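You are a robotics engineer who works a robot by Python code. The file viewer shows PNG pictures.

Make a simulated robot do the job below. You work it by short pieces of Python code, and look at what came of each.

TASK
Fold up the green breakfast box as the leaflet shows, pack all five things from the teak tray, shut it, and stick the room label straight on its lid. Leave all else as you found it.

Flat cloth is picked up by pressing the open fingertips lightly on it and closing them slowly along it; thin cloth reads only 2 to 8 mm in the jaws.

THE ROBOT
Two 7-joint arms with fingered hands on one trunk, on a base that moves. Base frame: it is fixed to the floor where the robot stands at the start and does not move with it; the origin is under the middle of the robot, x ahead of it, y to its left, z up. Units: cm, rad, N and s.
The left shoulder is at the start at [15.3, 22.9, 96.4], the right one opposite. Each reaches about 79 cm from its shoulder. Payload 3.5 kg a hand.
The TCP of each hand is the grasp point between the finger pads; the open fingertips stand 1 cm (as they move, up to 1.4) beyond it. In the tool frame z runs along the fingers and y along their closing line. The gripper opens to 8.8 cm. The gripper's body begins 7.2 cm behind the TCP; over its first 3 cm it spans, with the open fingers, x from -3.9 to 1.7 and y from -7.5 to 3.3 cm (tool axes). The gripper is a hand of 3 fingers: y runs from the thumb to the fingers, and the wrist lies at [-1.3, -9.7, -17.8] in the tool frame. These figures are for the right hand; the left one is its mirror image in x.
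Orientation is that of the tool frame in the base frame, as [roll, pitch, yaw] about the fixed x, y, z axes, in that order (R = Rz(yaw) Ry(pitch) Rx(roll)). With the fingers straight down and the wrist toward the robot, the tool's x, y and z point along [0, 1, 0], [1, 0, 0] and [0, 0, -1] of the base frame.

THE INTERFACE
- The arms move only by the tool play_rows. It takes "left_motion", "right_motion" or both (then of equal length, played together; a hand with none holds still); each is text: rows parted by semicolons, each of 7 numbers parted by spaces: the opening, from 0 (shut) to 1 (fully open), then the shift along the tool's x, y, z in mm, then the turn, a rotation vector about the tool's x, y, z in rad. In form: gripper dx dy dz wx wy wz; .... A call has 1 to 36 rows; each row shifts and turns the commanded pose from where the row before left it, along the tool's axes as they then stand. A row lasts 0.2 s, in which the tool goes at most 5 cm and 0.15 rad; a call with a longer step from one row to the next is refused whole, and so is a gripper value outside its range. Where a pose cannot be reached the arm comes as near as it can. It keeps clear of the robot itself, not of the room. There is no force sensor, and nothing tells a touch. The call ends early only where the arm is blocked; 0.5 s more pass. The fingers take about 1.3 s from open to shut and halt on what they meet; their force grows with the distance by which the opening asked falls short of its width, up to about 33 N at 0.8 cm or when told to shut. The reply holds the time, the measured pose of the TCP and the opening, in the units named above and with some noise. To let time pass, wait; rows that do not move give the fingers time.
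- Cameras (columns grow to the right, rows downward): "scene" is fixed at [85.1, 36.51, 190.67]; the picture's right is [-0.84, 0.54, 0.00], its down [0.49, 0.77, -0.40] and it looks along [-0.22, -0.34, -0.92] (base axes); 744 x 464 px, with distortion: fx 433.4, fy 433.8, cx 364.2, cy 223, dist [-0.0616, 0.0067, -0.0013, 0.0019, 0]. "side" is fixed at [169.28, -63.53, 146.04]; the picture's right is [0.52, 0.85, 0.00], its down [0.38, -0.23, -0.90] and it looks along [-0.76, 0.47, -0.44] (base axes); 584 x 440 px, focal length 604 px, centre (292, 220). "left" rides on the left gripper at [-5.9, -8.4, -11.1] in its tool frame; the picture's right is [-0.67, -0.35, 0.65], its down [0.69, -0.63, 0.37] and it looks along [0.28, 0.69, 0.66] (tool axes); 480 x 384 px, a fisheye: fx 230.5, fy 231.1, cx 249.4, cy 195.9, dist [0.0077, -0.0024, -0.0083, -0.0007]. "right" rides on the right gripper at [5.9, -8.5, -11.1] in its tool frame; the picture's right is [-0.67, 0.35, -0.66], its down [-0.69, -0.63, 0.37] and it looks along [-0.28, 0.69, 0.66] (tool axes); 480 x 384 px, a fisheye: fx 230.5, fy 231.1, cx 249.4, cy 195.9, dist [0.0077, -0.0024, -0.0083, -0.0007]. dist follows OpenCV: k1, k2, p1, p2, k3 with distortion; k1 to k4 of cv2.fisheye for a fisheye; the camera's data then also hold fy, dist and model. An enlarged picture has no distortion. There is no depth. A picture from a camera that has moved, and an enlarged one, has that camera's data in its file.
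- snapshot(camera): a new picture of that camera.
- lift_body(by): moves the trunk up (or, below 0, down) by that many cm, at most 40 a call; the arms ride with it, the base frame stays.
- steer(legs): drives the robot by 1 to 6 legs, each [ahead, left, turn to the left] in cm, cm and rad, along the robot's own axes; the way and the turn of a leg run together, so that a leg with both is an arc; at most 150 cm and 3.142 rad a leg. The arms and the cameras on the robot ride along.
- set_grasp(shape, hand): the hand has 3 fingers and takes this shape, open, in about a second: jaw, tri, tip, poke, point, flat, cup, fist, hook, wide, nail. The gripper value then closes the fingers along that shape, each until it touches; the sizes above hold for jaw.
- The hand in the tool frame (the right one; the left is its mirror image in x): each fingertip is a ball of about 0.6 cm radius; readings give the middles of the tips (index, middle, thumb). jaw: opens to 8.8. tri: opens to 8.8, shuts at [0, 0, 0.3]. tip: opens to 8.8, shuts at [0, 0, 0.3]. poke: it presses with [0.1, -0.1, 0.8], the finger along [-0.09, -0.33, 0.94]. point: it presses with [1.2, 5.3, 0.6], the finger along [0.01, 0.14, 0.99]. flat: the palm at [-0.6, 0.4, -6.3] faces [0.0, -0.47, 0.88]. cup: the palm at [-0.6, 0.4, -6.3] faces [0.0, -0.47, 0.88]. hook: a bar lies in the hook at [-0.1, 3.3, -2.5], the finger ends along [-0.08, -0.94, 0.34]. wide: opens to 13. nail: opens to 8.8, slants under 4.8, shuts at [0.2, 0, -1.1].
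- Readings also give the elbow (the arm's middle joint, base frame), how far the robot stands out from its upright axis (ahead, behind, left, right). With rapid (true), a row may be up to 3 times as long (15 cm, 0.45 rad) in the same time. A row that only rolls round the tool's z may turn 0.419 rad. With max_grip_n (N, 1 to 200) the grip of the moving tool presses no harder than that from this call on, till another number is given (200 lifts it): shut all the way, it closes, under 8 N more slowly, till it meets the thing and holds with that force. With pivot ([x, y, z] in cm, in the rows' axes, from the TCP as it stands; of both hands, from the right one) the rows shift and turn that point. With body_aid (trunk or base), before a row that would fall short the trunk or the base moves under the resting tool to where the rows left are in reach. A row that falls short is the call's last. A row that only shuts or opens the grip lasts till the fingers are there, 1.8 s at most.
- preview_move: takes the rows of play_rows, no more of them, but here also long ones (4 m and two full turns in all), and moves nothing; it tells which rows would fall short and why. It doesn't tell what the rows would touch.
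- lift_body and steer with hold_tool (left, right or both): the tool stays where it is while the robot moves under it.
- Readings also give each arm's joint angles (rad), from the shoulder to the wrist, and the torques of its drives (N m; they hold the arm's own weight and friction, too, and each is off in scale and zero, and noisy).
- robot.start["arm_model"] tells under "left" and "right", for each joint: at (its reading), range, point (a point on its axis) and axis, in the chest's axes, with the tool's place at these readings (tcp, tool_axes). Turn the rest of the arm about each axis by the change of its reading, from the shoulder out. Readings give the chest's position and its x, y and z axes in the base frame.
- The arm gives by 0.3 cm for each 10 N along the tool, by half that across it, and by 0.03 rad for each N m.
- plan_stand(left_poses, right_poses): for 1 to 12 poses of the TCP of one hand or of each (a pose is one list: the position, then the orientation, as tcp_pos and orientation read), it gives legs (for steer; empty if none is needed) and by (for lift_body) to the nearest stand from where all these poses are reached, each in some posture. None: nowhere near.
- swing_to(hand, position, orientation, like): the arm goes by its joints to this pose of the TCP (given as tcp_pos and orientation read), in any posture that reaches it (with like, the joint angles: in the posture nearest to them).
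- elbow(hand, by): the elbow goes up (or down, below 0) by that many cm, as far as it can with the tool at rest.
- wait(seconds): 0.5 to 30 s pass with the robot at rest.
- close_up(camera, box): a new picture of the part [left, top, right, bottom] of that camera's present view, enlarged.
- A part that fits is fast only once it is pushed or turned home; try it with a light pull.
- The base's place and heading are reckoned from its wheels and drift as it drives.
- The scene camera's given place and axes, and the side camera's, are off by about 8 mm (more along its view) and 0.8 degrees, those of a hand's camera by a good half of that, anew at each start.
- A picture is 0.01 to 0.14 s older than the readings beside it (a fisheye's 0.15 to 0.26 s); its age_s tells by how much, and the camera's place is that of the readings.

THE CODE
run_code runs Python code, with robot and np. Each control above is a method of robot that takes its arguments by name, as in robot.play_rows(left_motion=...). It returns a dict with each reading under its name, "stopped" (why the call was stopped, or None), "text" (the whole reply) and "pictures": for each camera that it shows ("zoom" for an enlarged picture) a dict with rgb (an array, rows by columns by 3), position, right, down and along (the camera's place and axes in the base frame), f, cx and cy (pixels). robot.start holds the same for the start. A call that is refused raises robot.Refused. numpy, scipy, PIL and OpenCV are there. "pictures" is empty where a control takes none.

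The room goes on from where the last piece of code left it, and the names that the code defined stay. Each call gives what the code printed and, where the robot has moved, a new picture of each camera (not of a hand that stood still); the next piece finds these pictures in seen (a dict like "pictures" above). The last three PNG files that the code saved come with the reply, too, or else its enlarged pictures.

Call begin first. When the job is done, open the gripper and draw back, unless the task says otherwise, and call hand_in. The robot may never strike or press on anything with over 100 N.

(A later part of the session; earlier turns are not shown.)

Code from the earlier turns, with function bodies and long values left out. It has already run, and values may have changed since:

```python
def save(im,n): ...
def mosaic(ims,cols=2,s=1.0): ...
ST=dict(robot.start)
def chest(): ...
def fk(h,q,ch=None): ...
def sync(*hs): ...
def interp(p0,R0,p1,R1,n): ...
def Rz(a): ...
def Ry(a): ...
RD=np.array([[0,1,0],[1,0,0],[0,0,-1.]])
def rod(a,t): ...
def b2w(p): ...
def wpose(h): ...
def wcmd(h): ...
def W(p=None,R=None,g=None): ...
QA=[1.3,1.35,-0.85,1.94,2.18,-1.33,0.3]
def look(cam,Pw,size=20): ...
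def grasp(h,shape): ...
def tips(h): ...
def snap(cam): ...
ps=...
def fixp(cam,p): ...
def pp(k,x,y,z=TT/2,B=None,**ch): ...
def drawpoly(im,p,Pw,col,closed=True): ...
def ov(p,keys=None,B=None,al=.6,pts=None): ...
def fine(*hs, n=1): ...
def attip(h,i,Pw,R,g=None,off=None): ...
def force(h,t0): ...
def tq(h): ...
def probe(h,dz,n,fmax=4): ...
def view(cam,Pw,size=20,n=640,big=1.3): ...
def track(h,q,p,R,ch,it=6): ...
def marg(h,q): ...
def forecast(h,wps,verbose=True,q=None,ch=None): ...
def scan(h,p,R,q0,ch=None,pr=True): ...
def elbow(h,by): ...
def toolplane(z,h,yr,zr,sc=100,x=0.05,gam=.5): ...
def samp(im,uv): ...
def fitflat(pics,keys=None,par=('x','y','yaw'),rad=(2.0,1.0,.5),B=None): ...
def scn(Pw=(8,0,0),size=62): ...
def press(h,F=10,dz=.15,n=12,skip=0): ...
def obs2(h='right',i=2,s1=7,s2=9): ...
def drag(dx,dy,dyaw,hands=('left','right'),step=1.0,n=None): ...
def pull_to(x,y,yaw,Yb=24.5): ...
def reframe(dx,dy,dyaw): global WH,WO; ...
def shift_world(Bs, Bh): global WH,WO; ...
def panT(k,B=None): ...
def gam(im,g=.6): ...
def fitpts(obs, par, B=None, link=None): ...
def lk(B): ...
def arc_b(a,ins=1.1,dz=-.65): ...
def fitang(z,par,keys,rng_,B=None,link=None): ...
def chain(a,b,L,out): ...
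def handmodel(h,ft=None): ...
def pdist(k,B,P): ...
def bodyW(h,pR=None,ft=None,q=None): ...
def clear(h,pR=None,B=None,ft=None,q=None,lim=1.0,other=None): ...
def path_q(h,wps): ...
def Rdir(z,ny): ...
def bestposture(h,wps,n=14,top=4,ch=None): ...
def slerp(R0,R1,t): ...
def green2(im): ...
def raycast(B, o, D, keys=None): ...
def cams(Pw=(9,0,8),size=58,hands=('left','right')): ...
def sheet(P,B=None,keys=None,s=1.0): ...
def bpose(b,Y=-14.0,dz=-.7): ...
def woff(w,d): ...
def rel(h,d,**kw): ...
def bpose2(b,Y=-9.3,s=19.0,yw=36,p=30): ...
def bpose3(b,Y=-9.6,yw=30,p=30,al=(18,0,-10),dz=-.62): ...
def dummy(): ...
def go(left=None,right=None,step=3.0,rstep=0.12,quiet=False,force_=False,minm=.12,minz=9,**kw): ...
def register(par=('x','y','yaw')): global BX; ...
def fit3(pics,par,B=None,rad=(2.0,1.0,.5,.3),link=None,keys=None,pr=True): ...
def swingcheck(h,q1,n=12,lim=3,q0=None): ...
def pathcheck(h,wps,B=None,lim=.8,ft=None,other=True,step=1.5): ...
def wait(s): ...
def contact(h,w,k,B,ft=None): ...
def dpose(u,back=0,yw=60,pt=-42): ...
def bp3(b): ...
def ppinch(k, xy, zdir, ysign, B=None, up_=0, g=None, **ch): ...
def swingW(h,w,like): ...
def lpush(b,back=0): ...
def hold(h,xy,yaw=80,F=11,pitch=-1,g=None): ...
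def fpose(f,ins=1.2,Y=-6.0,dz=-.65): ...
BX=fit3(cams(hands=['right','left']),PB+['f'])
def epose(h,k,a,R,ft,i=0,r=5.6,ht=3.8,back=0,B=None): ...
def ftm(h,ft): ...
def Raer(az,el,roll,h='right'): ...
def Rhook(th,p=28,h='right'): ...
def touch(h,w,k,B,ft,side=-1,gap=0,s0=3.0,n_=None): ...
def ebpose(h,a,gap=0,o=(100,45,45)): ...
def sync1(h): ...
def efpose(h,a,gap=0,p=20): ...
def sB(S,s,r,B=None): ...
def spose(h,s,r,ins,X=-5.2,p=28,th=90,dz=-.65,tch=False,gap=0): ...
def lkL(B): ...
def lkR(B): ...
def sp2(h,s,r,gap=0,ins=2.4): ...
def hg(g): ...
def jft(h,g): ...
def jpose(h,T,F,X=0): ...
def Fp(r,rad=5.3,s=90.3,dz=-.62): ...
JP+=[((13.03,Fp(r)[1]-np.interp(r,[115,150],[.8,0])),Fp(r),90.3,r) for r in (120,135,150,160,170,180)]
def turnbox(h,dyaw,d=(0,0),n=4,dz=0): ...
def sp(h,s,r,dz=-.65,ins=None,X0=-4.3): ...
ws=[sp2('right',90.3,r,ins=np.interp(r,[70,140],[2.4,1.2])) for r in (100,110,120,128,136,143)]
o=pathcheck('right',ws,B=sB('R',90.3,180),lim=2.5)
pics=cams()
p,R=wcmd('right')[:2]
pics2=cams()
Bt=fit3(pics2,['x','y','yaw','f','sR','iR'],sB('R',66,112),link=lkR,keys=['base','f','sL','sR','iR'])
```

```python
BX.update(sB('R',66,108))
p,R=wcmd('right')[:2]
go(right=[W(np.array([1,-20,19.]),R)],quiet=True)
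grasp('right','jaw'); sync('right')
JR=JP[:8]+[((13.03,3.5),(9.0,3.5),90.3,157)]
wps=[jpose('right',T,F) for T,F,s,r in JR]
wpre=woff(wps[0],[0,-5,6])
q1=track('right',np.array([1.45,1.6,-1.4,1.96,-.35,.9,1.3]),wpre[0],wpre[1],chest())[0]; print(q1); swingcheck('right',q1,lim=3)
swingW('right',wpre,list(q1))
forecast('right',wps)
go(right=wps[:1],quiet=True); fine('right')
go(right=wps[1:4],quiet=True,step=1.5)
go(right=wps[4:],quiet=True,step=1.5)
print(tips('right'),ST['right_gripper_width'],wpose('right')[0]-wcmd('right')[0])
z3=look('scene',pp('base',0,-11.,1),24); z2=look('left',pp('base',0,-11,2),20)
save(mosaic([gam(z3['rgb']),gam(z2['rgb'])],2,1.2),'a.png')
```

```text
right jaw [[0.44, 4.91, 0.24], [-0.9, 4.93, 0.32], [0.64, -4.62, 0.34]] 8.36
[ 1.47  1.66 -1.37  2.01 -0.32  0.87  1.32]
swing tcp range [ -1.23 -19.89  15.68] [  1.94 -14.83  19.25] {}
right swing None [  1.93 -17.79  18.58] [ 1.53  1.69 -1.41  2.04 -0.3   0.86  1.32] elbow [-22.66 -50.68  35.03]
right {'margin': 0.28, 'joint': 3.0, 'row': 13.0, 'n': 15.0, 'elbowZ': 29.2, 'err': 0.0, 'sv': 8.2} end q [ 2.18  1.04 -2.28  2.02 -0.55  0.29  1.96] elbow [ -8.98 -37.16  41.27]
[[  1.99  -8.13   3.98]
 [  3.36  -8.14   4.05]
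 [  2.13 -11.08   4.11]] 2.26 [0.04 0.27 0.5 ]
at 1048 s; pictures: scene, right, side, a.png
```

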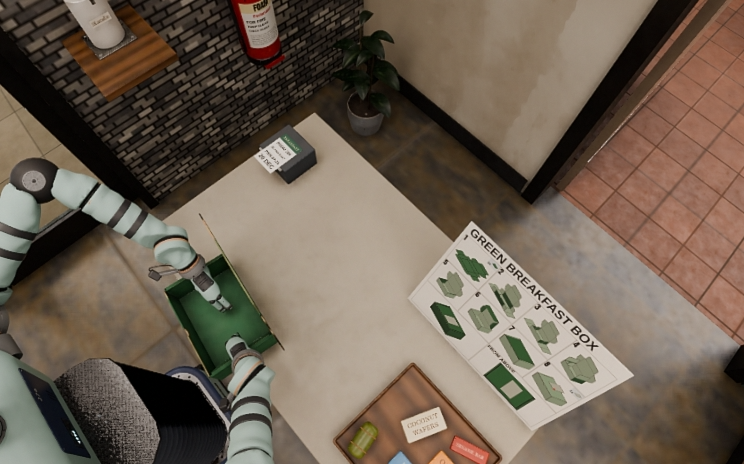

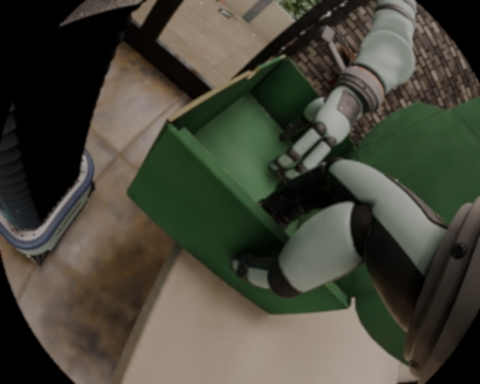

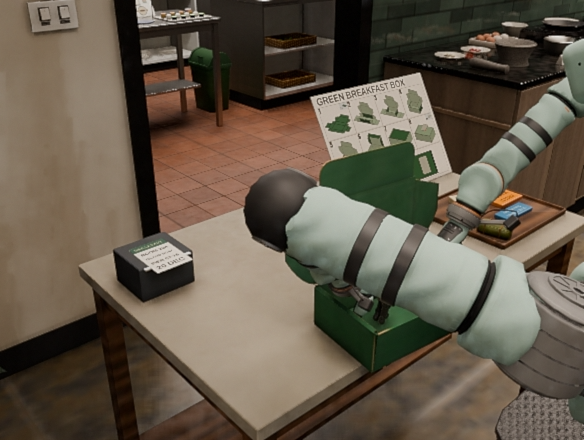

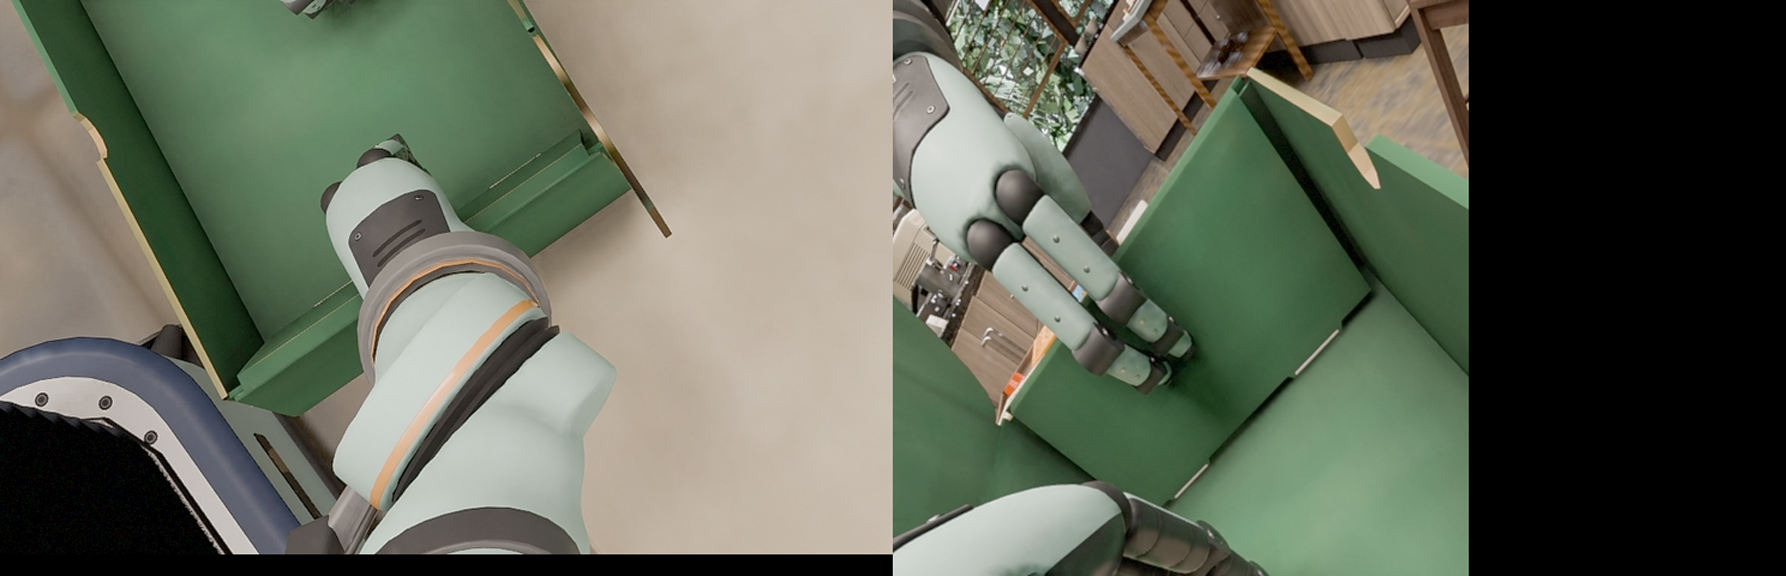

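```python
pm=wpose('right')[0]; R=wcmd('right')[1]; ax=Rz(BX['yaw'])@[1.,0,0]; out=Rz(BX['yaw'])@[0,-1.,0]
go(right=[W(pm+[0,0,-.05]+.2*out,R)],quiet=True)
go(right=[W(pm+[0,0,.05]+.35*out,R,0.0)],quiet=True,max_grip_n=200); print(tips('right'),ST['right_gripper_width'],wpose('right')[0]-wcmd('right')[0])
for k in range(1,4):
    if np.linalg.norm(tips('right')[:2].mean(0)-tips('right')[2])<1.75: break
    go(right=[W(pm+[0,0,.05+.08*k]+(.35+.12*k)*out,rod(ax,np.radians(4*k))@R,0.0)],quiet=True); print(tips('right'),ST['right_gripper_width'],wpose('right')[0]-wcmd('right')[0])
z3=look('scene',pp('base',0,-11.,1),24); z2=look('left',pp('base',0,-11,2),20)
save(mosaic([gam(z3['rgb']),gam(z2['rgb'])],2,1.2),'a.png')
```

```text
[[  2.06  -7.75   4.  ]
 [  3.5   -7.86   3.99]
 [  2.2  -11.28   4.02]] 2.49 [0.06 0.09 0.01]
[[  1.39  -8.48   4.24]
 [  3.52  -8.64   4.23]
 [  2.06 -11.21   4.09]] 1.73 [ 0.16  0.04 -0.02]
[[  1.83  -8.88   4.31]
 [  3.44  -8.91   4.31]
 [  2.07 -11.32   4.1 ]] 1.71 [-0.04 -0.1  -0.09]
[[  1.99  -8.93   4.58]
 [  3.48  -9.     4.62]
 [  2.29 -11.31   4.36]] 1.66 [ 0.02 -0.07  0.04]
at 1051 s; pictures: scene, right, side, a.png
```

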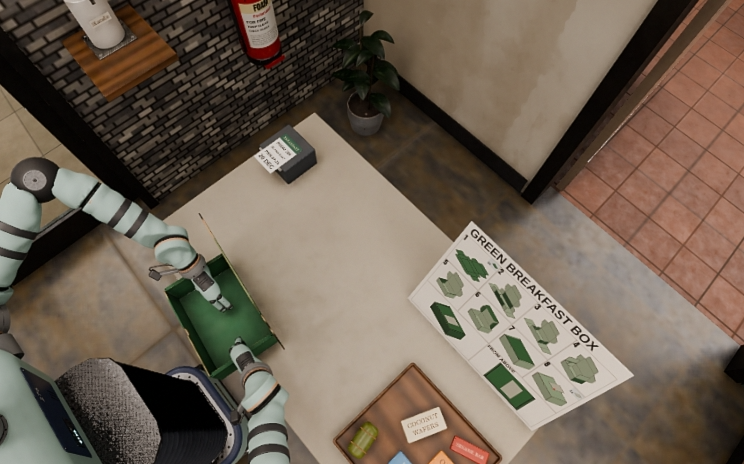

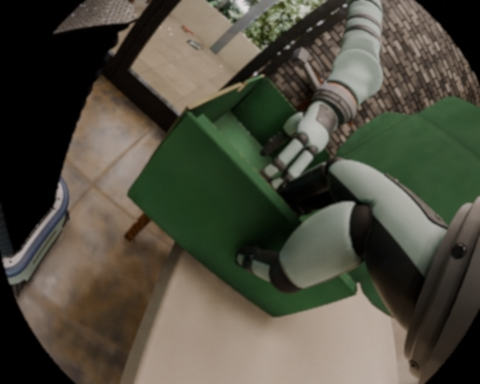

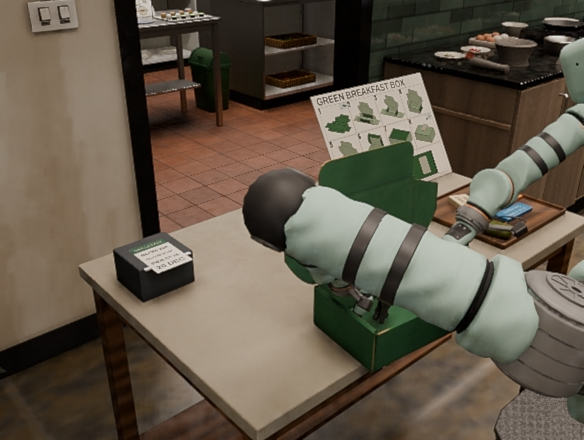

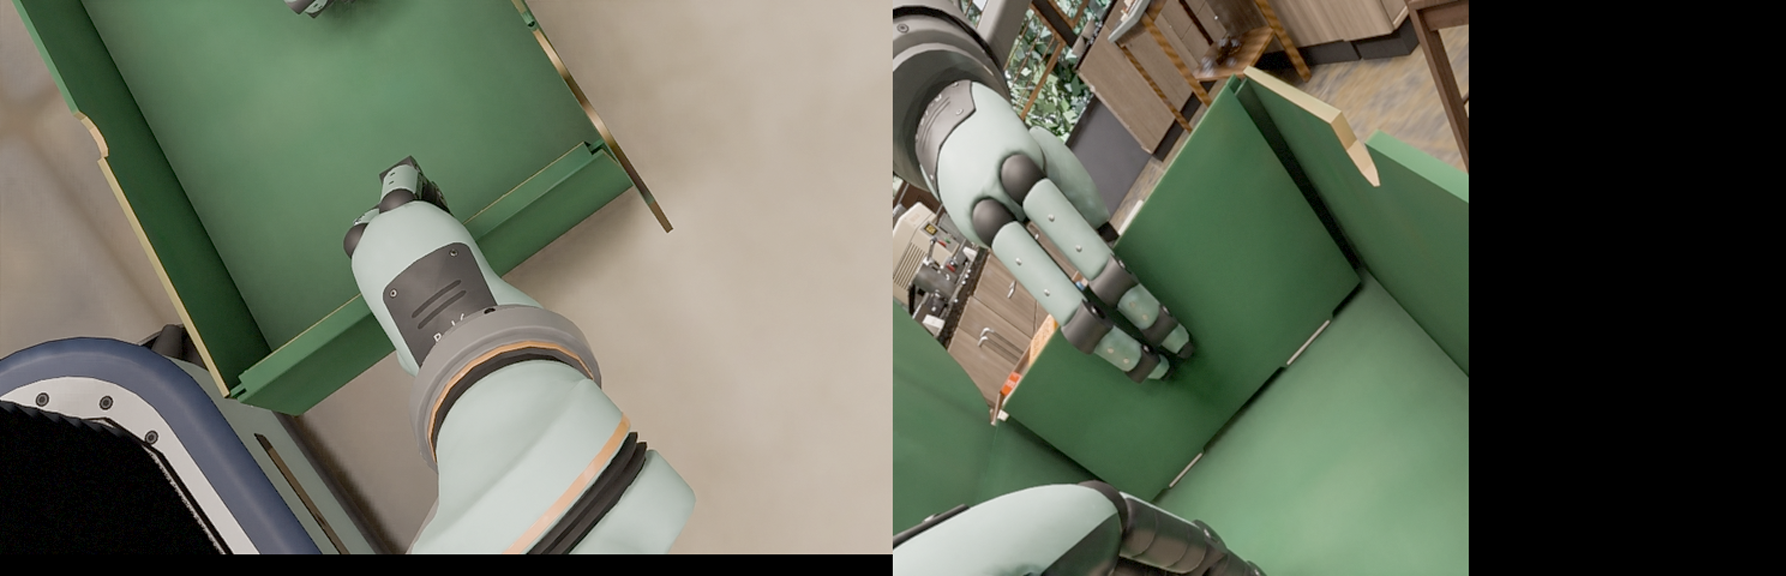

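```python
p,R1=wcmd('right')[:2]
T=tips('right')[2]
go(right=[W(p-1.05*out,R,0.42)],quiet=True); print(tips('right'))
p2=wcmd('right')[0]
go(right=[W(p2+[0,0,-1.45],rod(ax,np.radians(-3))@R)],quiet=True); print(tips('right'),wpose('right')[0]-wcmd('right')[0])
p3=wcmd('right')[0]
go(right=[W(p3+.9*out,rod(ax,np.radians(-3))@R,0.0)],quiet=True); print(tips('right'),wpose('right')[0]-wcmd('right')[0])
for k in range(1,4):
    if np.linalg.norm(tips('right')[:2].mean(0)-tips('right')[2])<1.75: break
    go(right=[W(p3+[0,0,.08*k]+(.9+.12*k)*out,rod(ax,np.radians(4*k-3))@R,0.0)],quiet=True); print(tips('right'),ST['right_gripper_width'],wpose('right')[0]-wcmd('right')[0])
z3=look('scene',pp('base',0,-11.,1),24); z2=look('left',pp('base',0,-11,2),20)
save(mosaic([gam(z3['rgb']),gam(z2['rgb'])],2,1.2),'a.png')
```

```text
[[  2.29  -6.82   4.17]
 [  3.79  -6.87   4.18]
 [  2.17 -11.45   4.28]]
[[  2.29  -6.6    2.66]
 [  3.83  -6.85   2.69]
 [  2.14 -11.63   3.03]] [0.12 0.16 0.05]
[[  1.95  -8.17   2.66]
 [  3.53  -8.32   2.69]
 [  1.91 -12.02   3.03]] [0.02 0.18 0.06]
[[  1.94  -8.84   2.76]
 [  3.42  -9.02   2.72]
 [  2.21 -11.41   2.81]] 0.99 [0.11 0.19 0.03]
[[  1.91  -9.63   3.  ]
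 [  3.5   -9.81   2.86]
 [  2.21 -11.16   3.03]] 0.5 [ 0.    0.03 -0.11]
at 1057 s; pictures: scene, right, side, a.png
```

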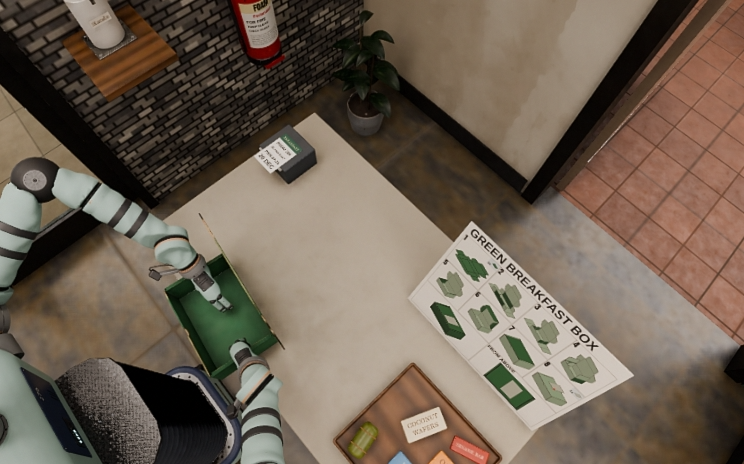

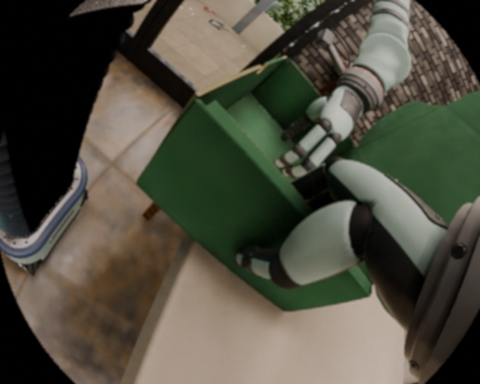

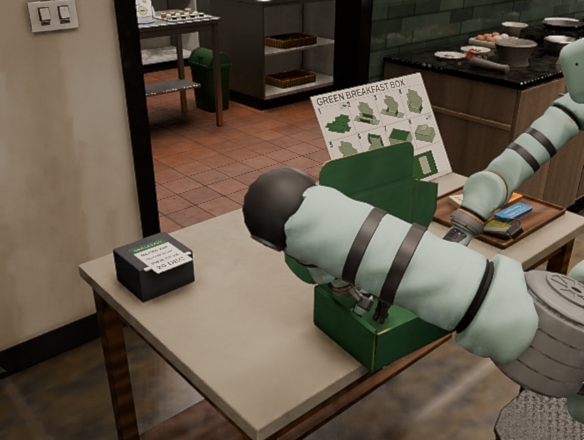

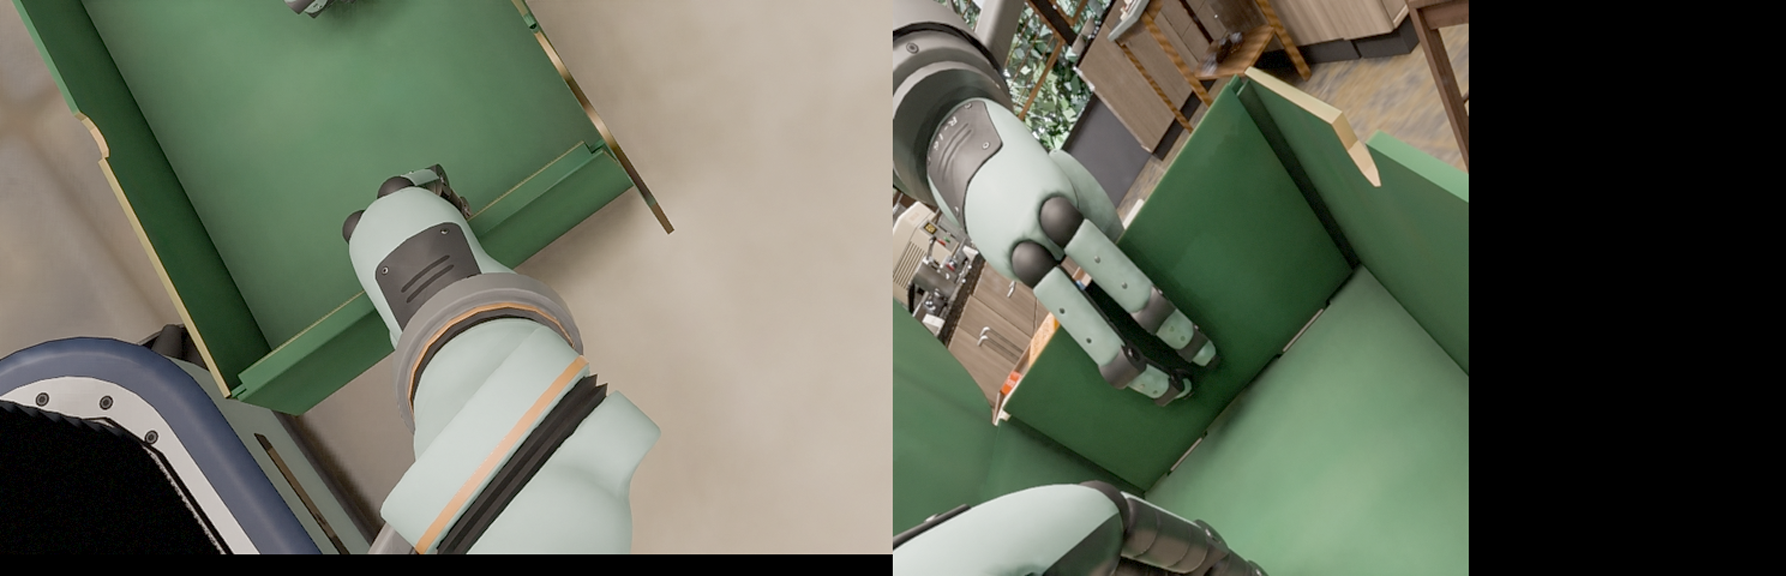

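```python
p4=wcmd('right')[0]
go(right=[W(p4+[0,0,-.1],rod(ax,np.radians(1))@R,0.0),W(p4+[0,0,-.3],rod(ax,np.radians(-3))@R,0.0)],quiet=True); print(tips('right'),wpose('right')[0]-wcmd('right')[0])
wait(20)
go(right=[W(p4+[0,0,-.1],R,0.25),(None,None,.5)],quiet=True); wait(1)
z3=look('scene',pp('base',0,-11.,1),24); z2=look('left',pp('base',0,-11,2),20)
BX.update(sB('R',90.5,180))
pics=cams(); Bt=fit3(pics,['x','y','yaw','f','sR'],BX,keys=['base','f','sL','sR'])
save(mosaic([gam(z3['rgb']),gam(z2['rgb'])],2,1.2),'a.png')
```

```text
[[  1.84  -9.55   2.93]
 [  3.11  -9.73   2.83]
 [  2.02 -11.13   3.07]] [-0.07  0.12  0.21]
x=3.65 y=1.36 yaw=-6.7(0.2) f=88.0(0.4) sR=99.4(1.5) | n [63, 48, 45, 35] med 0.094
at 1081 s; pictures: scene, right, side, a.png
```

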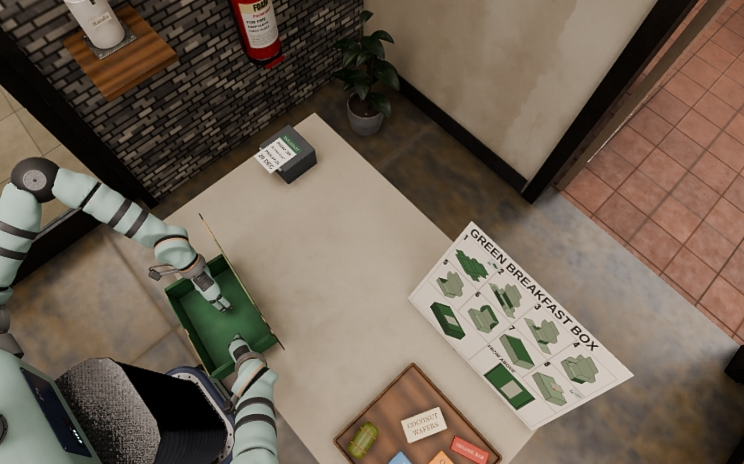

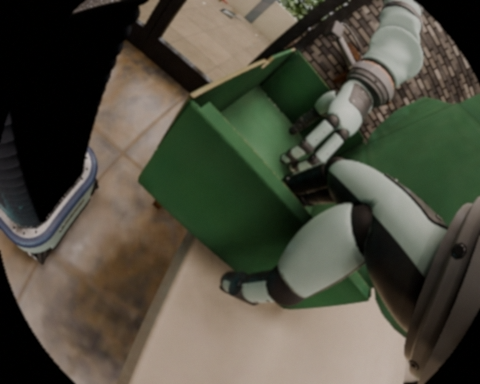

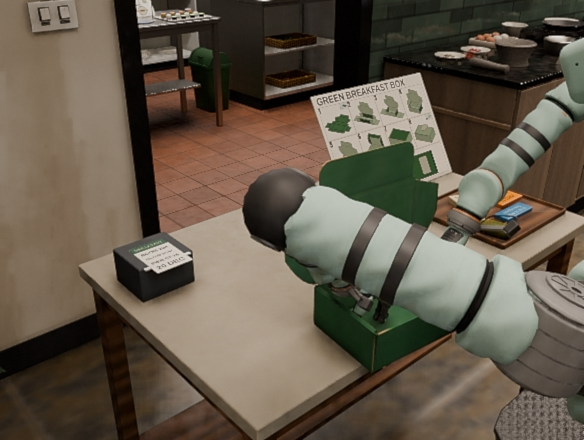

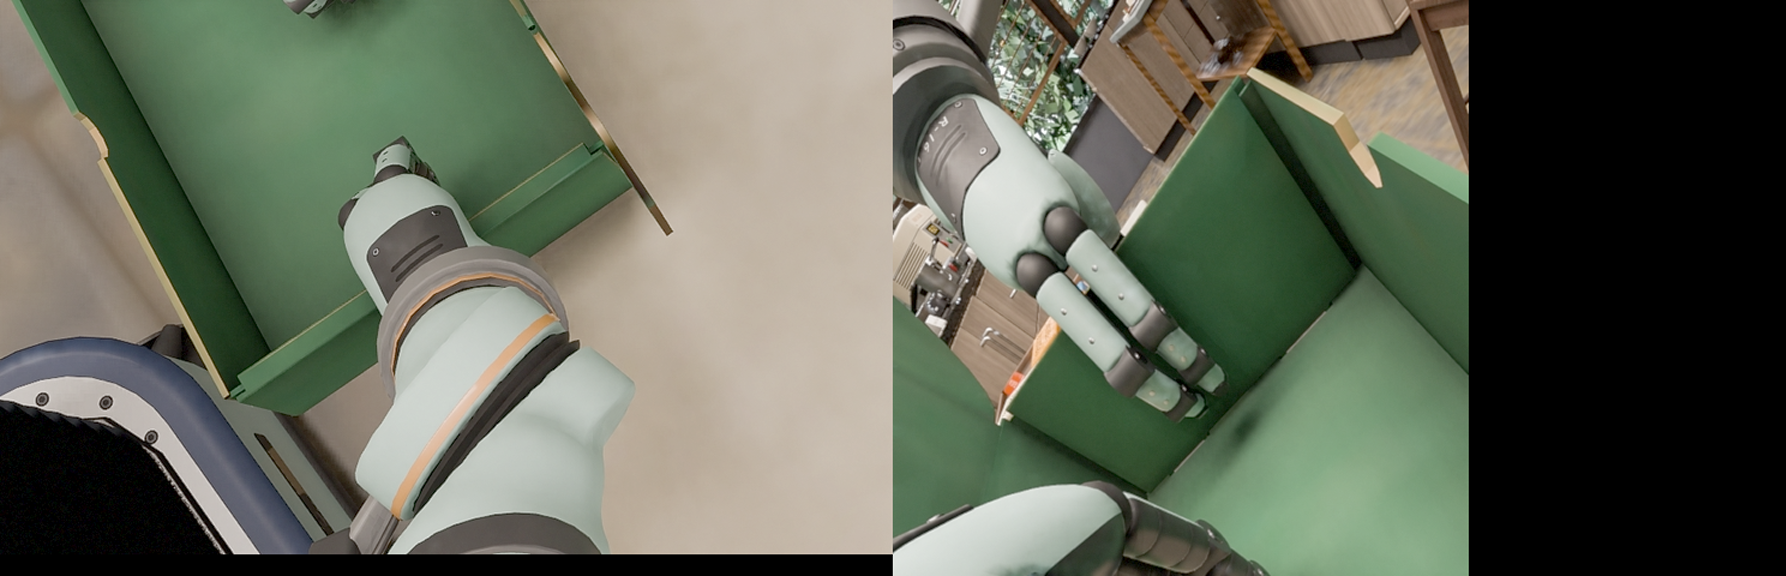

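```python
BX.update(x=3.65,y=1.55,yaw=-6.7,f=88.,b=87.)
go(right=[W(p4+[0,0,.3],R,0.25),(None,None,0.)],quiet=True,max_grip_n=20); print(tips('right'))
p,Rl=wcmd('left')[:2]
go(left=[W(p+[0,0,1.5],Rl),W(p+[0,0,12.5],Rl)],quiet=True)
pics=cams(); Bt=fit3(pics,['x','y','yaw','f'],BX,keys=['base','f','sL','sR','b']); BX.update(Bt)
z1=look('scene',pp('base',0,11.,1),22); z2=look('right',pp('base',0,11,1),20); z3=look('left',pp('base',0,-11,1),20); z4=look('side',pp('base',0,-11,1),22)
save(mosaic([gam(z['rgb']) for z in (z1,z2,z3,z4)],2,1.2),'a.png')
```

```text
[[  1.92  -9.48   3.27]
 [  3.02  -9.53   3.26]
 [  1.95 -11.2    3.36]]
x=3.99 y=1.24 yaw=-7.1(0.2) f=88.0(0.3) | n [54, 59, 59, 57] med 0.075
at 1085 s; pictures: scene, right, left, side, a.png
```

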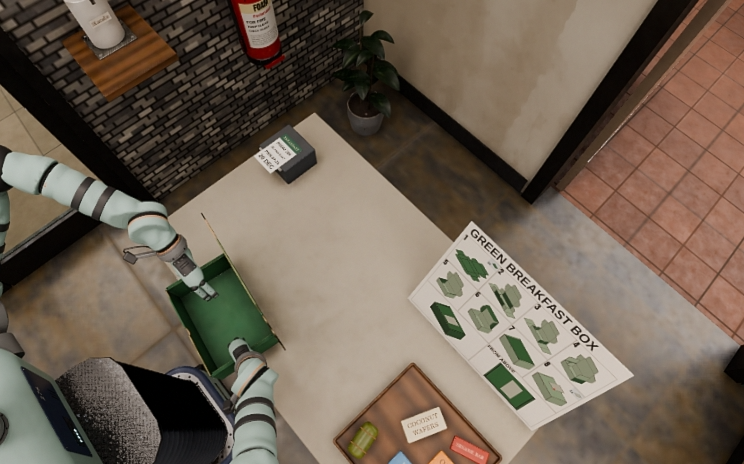

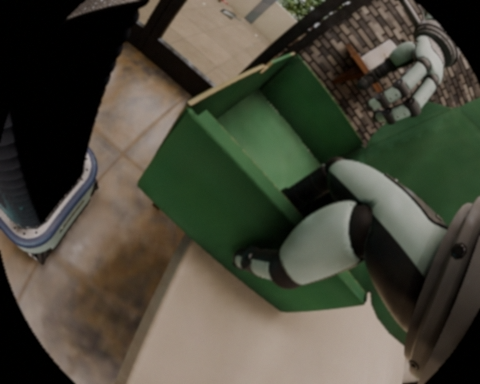

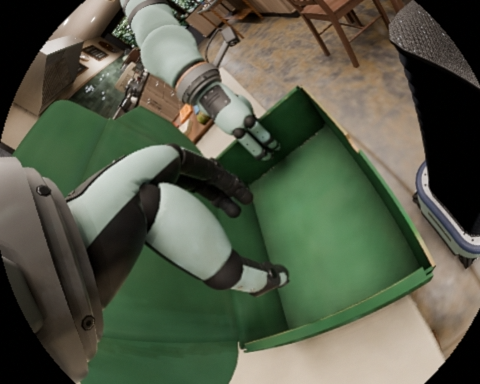

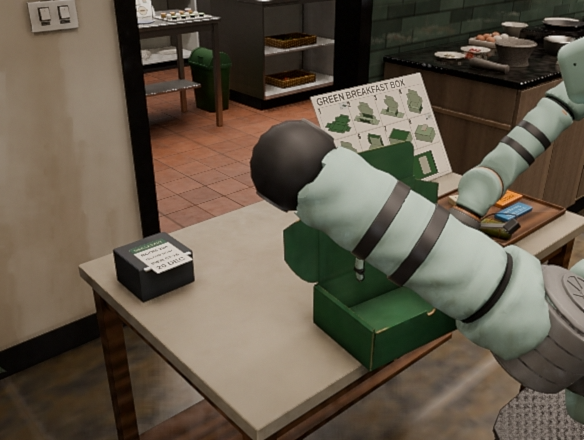

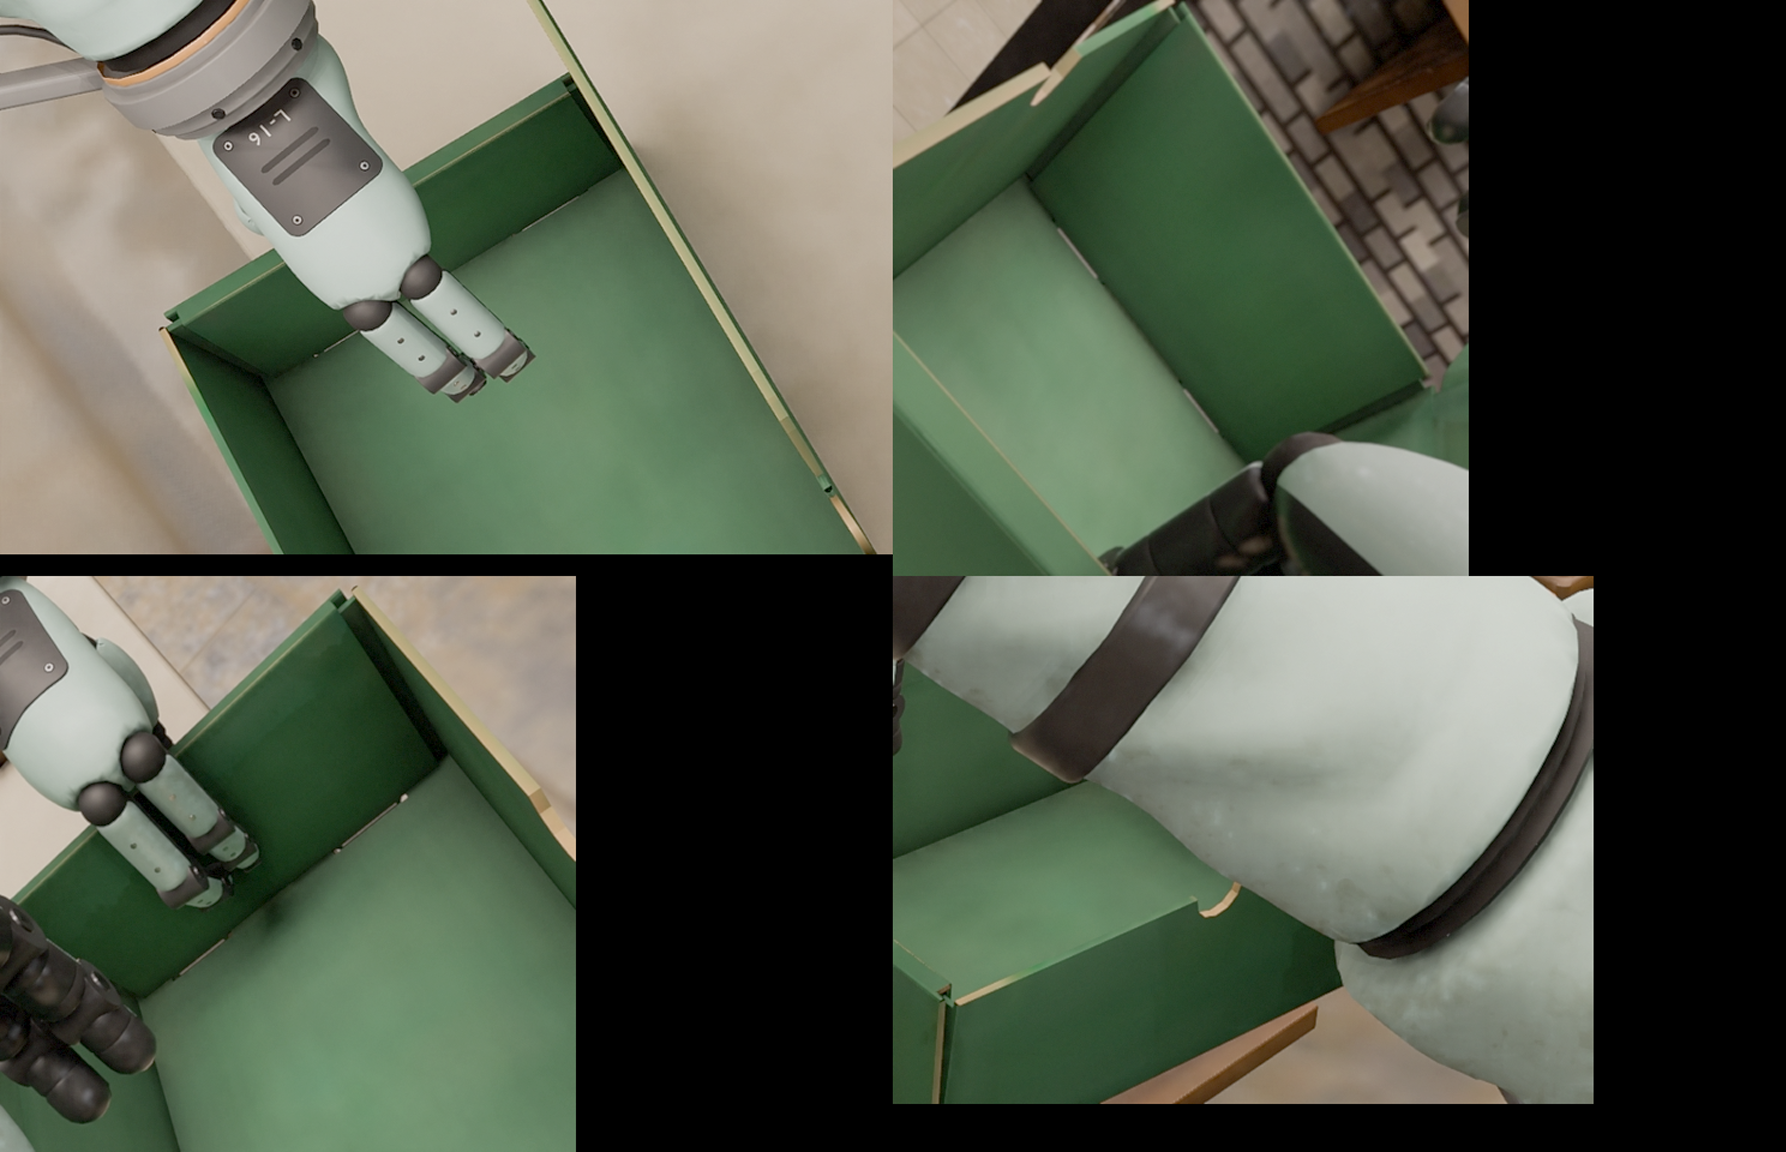

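```python
wl=jpose('left',(13.6,3.6),(10.4,3.6)); pre=woff(wl,[0,0,9.3])
go(left=[(pre[0],pre[1],.4)],quiet=True); go(left=[(wl[0],wl[1],.4)],quiet=True); fine('left')
go(left=[(None,None,0.)],quiet=True,max_grip_n=20); print(tips('left'),tips('right'))
dy=-BX['yaw']; d=np.array([12.0-BX['x'],-1.0-BX['y']])
def carry(h,dyaw,d,lift_=.6):
    w=turnbox(h,dyaw,d,n=5,dz=lift_); p,R=wcmd(h)[:2]
    return [W(p+[0,0,lift_],R)]+w+[woff(w[-1],[0,0,-lift_-.05])]
go(left=carry('left',dy,d),right=carry('right',dy,d),quiet=True,step=2)
go(left=[(None,None,.35)],right=[(None,None,.35)],quiet=True,max_grip_n=200)
wl=[W(wcmd('left')[0]+[0,0,9],wcmd('left')[1]),W(np.array([4,22,17.]),wcmd('left')[1])]
wr=[W(wcmd('right')[0]+[0,0,9],wcmd('right')[1]),W(np.array([4,-24,17.]),wcmd('right')[1])]
go(left=wl,right=wr,quiet=True)
pics=cams((12,0,8)); Bt=fit3(pics,['x','y','yaw','f','b'],dict(BX,x=12,y=-1,yaw=0))
save(sheet(pics,Bt),'a.png')
```

```text
[[ 4.79 12.47  3.31]
 [ 6.3  12.23  3.39]
 [ 5.57 14.29  3.52]] [[  2.01  -9.57   3.23]
 [  3.42  -9.72   3.17]
 [  2.31 -11.15   3.34]]
x=11.96 y=-1.11 yaw=-0.5(0.1) f=89.0(0.3) b=86.7(0.1) | n [111, 60, 76, 98] med 0.081
at 1096 s; pictures: scene, right, left, side, a.png
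```

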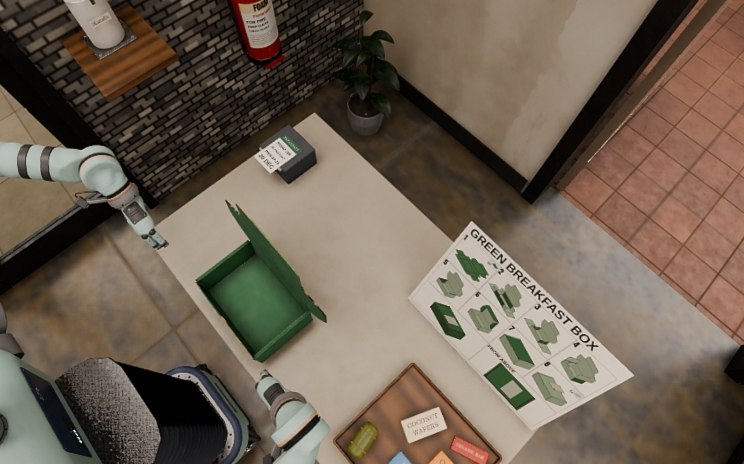

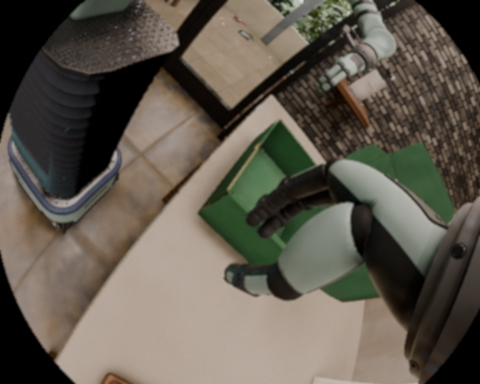

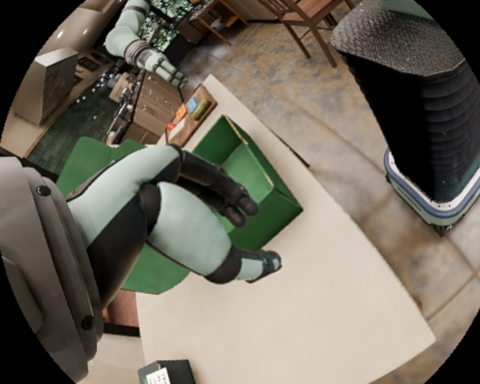

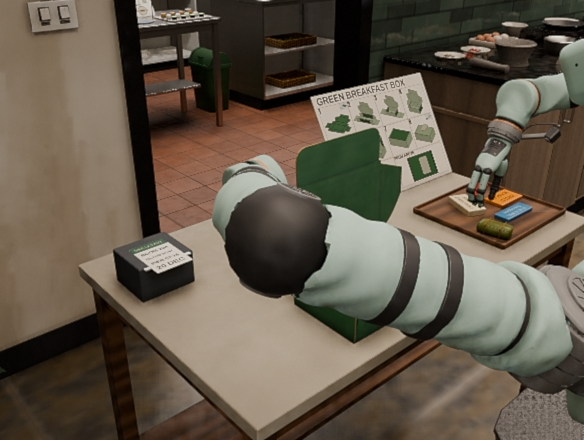

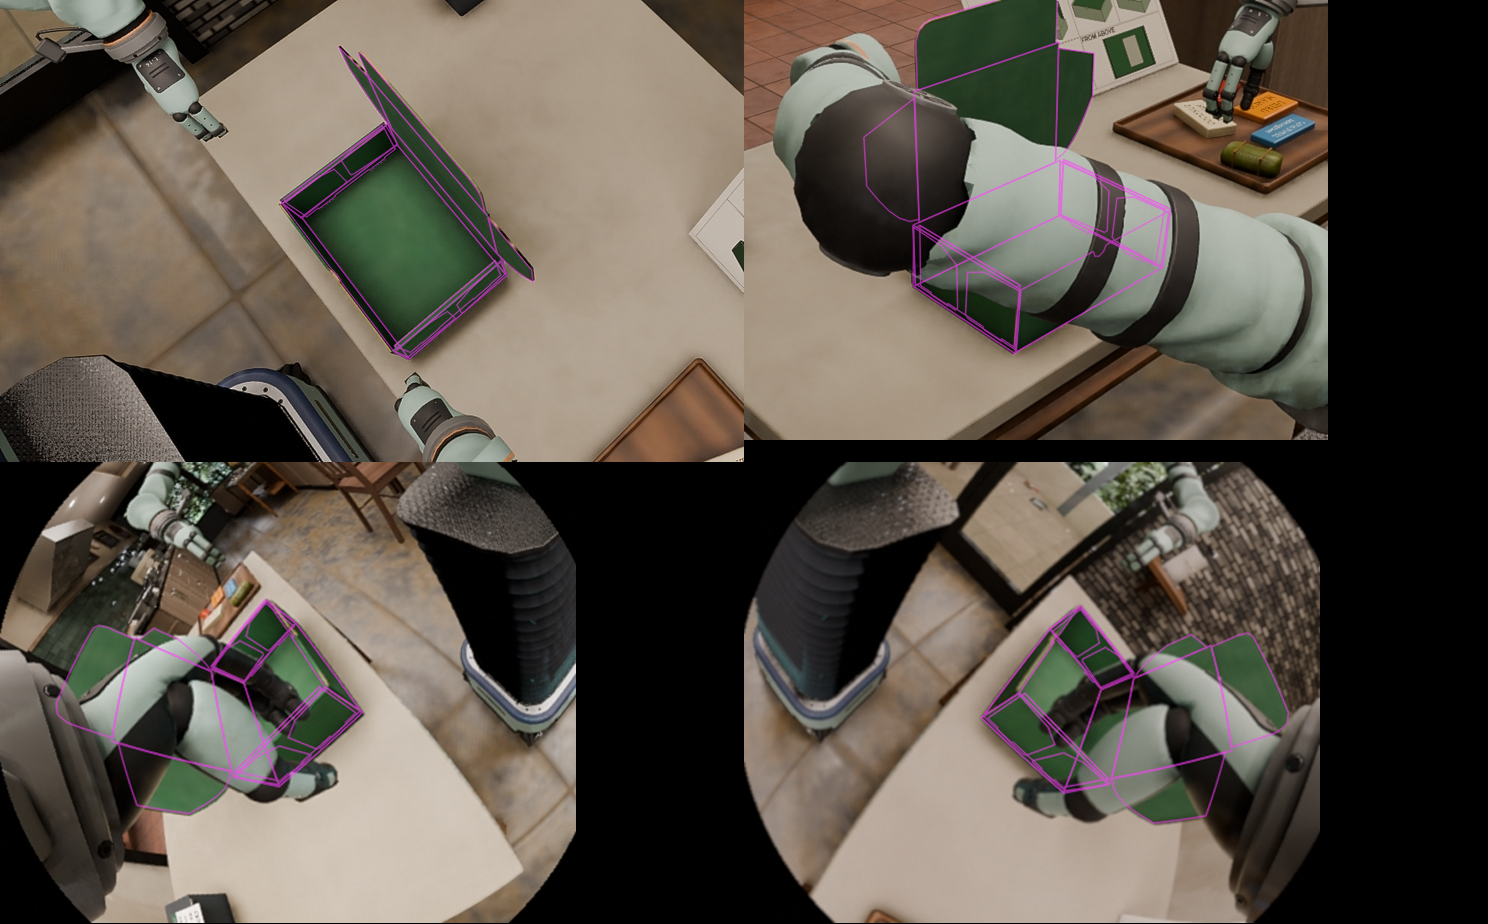

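```python
BX.update(Bt)
Rv=Rz(0)@Ry(15)@RD
wps=[W(np.array([4,-32,19.]),wcmd('right')[1],1.0),W(np.array([8,-42,18.]),Rv)]
forecast('right',wps)
go(right=wps,quiet=True)
TC=np.array([18,-52,1.])
ps=[look('scene',TC,42),look('side',TC,40),fixp('right',snap('right')),look('right',TC,42)]
save(mosaic([p['rgb'] for p in ps],2,1.3),'a.png'); print(ST['right_joint angles'])
```

```text
right {'margin': -0.15, 'joint': 7.0, 'row': 16.0, 'n': 17.0, 'elbowZ': 40.5, 'err': 0.0, 'sv': 8.8} end q [ 2.58  1.69 -2.42  1.73 -1.64  1.2   3.15] elbow [-24.61 -49.01  41.77]
right {'margin': -0.15, 'joint': 7.0, 'row': 16.0, 'n': 17.0, 'elbowZ': 40.5, 'err': 0.0, 'sv': 8.8} end q [ 2.58  1.69 -2.42  1.73 -1.64  1.2   3.15] elbow [-24.61 -49.01  41.77]
Traceback (most recent call last):
  File "code154", line 6, in <module>
    go(right=wps,quiet=True)
    ~~^^^^^^^^^^^^^^^^^^^^^^
  File "code81", line 10, in go
    forecast(h,w); raise RuntimeError('forecast bad for '+h)
                   ^^^^^^^^^^^^^^^^^^^^^^^^^^^^^^^^^^^^^^^^^
RuntimeError: forecast bad for right
at 1096 s; pictures: none, as the robot has not moved
```

```python
def solveq(h,w,like):
    q=np.array(like,float); p0,R0,_=fk(h,q)
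    for p,R in interp(p0,R0,w[0],w[1],10): q,e,P,sv=track(h,q,p,R,chest())
    print('q',q,'margin',marg(h,q),'err %.2f'%e,'elbow',b2w(P[3]),'sv %.1f'%sv); return q
go(right=[W(np.array([2,-36,21.]),wcmd('right')[1],1.0)],quiet=True)
wv=W(np.array([8,-42,20.]),Rv)
q1=solveq('right',wv,QA); swingcheck('right',q1,lim=5)
dummy()
```

```text
q [ 1.37  1.73 -0.94  1.72  2.16 -1.59  0.86] margin (np.float64(0.7048699447907998), 5) err 0.00 elbow [-24.09 -51.11  35.43] sv 9.8
swing tcp range [  1.71 -44.14  20.  ] [ 23.1  -29.37  36.95] {}
at 1097 s; pictures: scene, right, side, a.png
```

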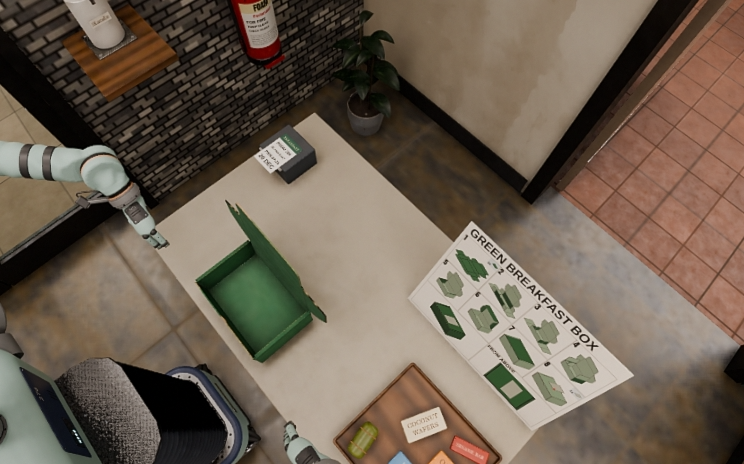

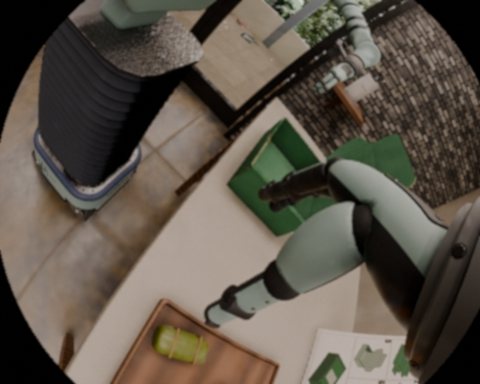

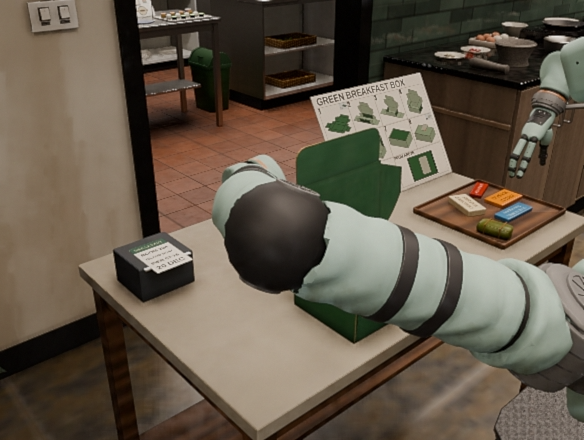

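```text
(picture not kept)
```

```python
TC=np.array([18,-52,1.])
ps0=[look('scene',TC,42),look('side',TC,36)]
swingW('right',wv,list(q1))
ps=ps0+[fixp('right',snap('right')),look('right',TC,42)]
save(mosaic([p['rgb'] for p in ps],2,1.3),'a.png'); print(ST['right_joint angles'])
```

```text
right swing None [  8.12 -41.94  20.01] [ 1.41  1.75 -0.97  1.73  2.17 -1.6   0.86] elbow [-24.48 -51.1   35.28]
[1.414, 1.754, -0.969, 1.731, 2.173, -1.597, 0.859]
at 1101 s; pictures: scene, right, side, a.png
```

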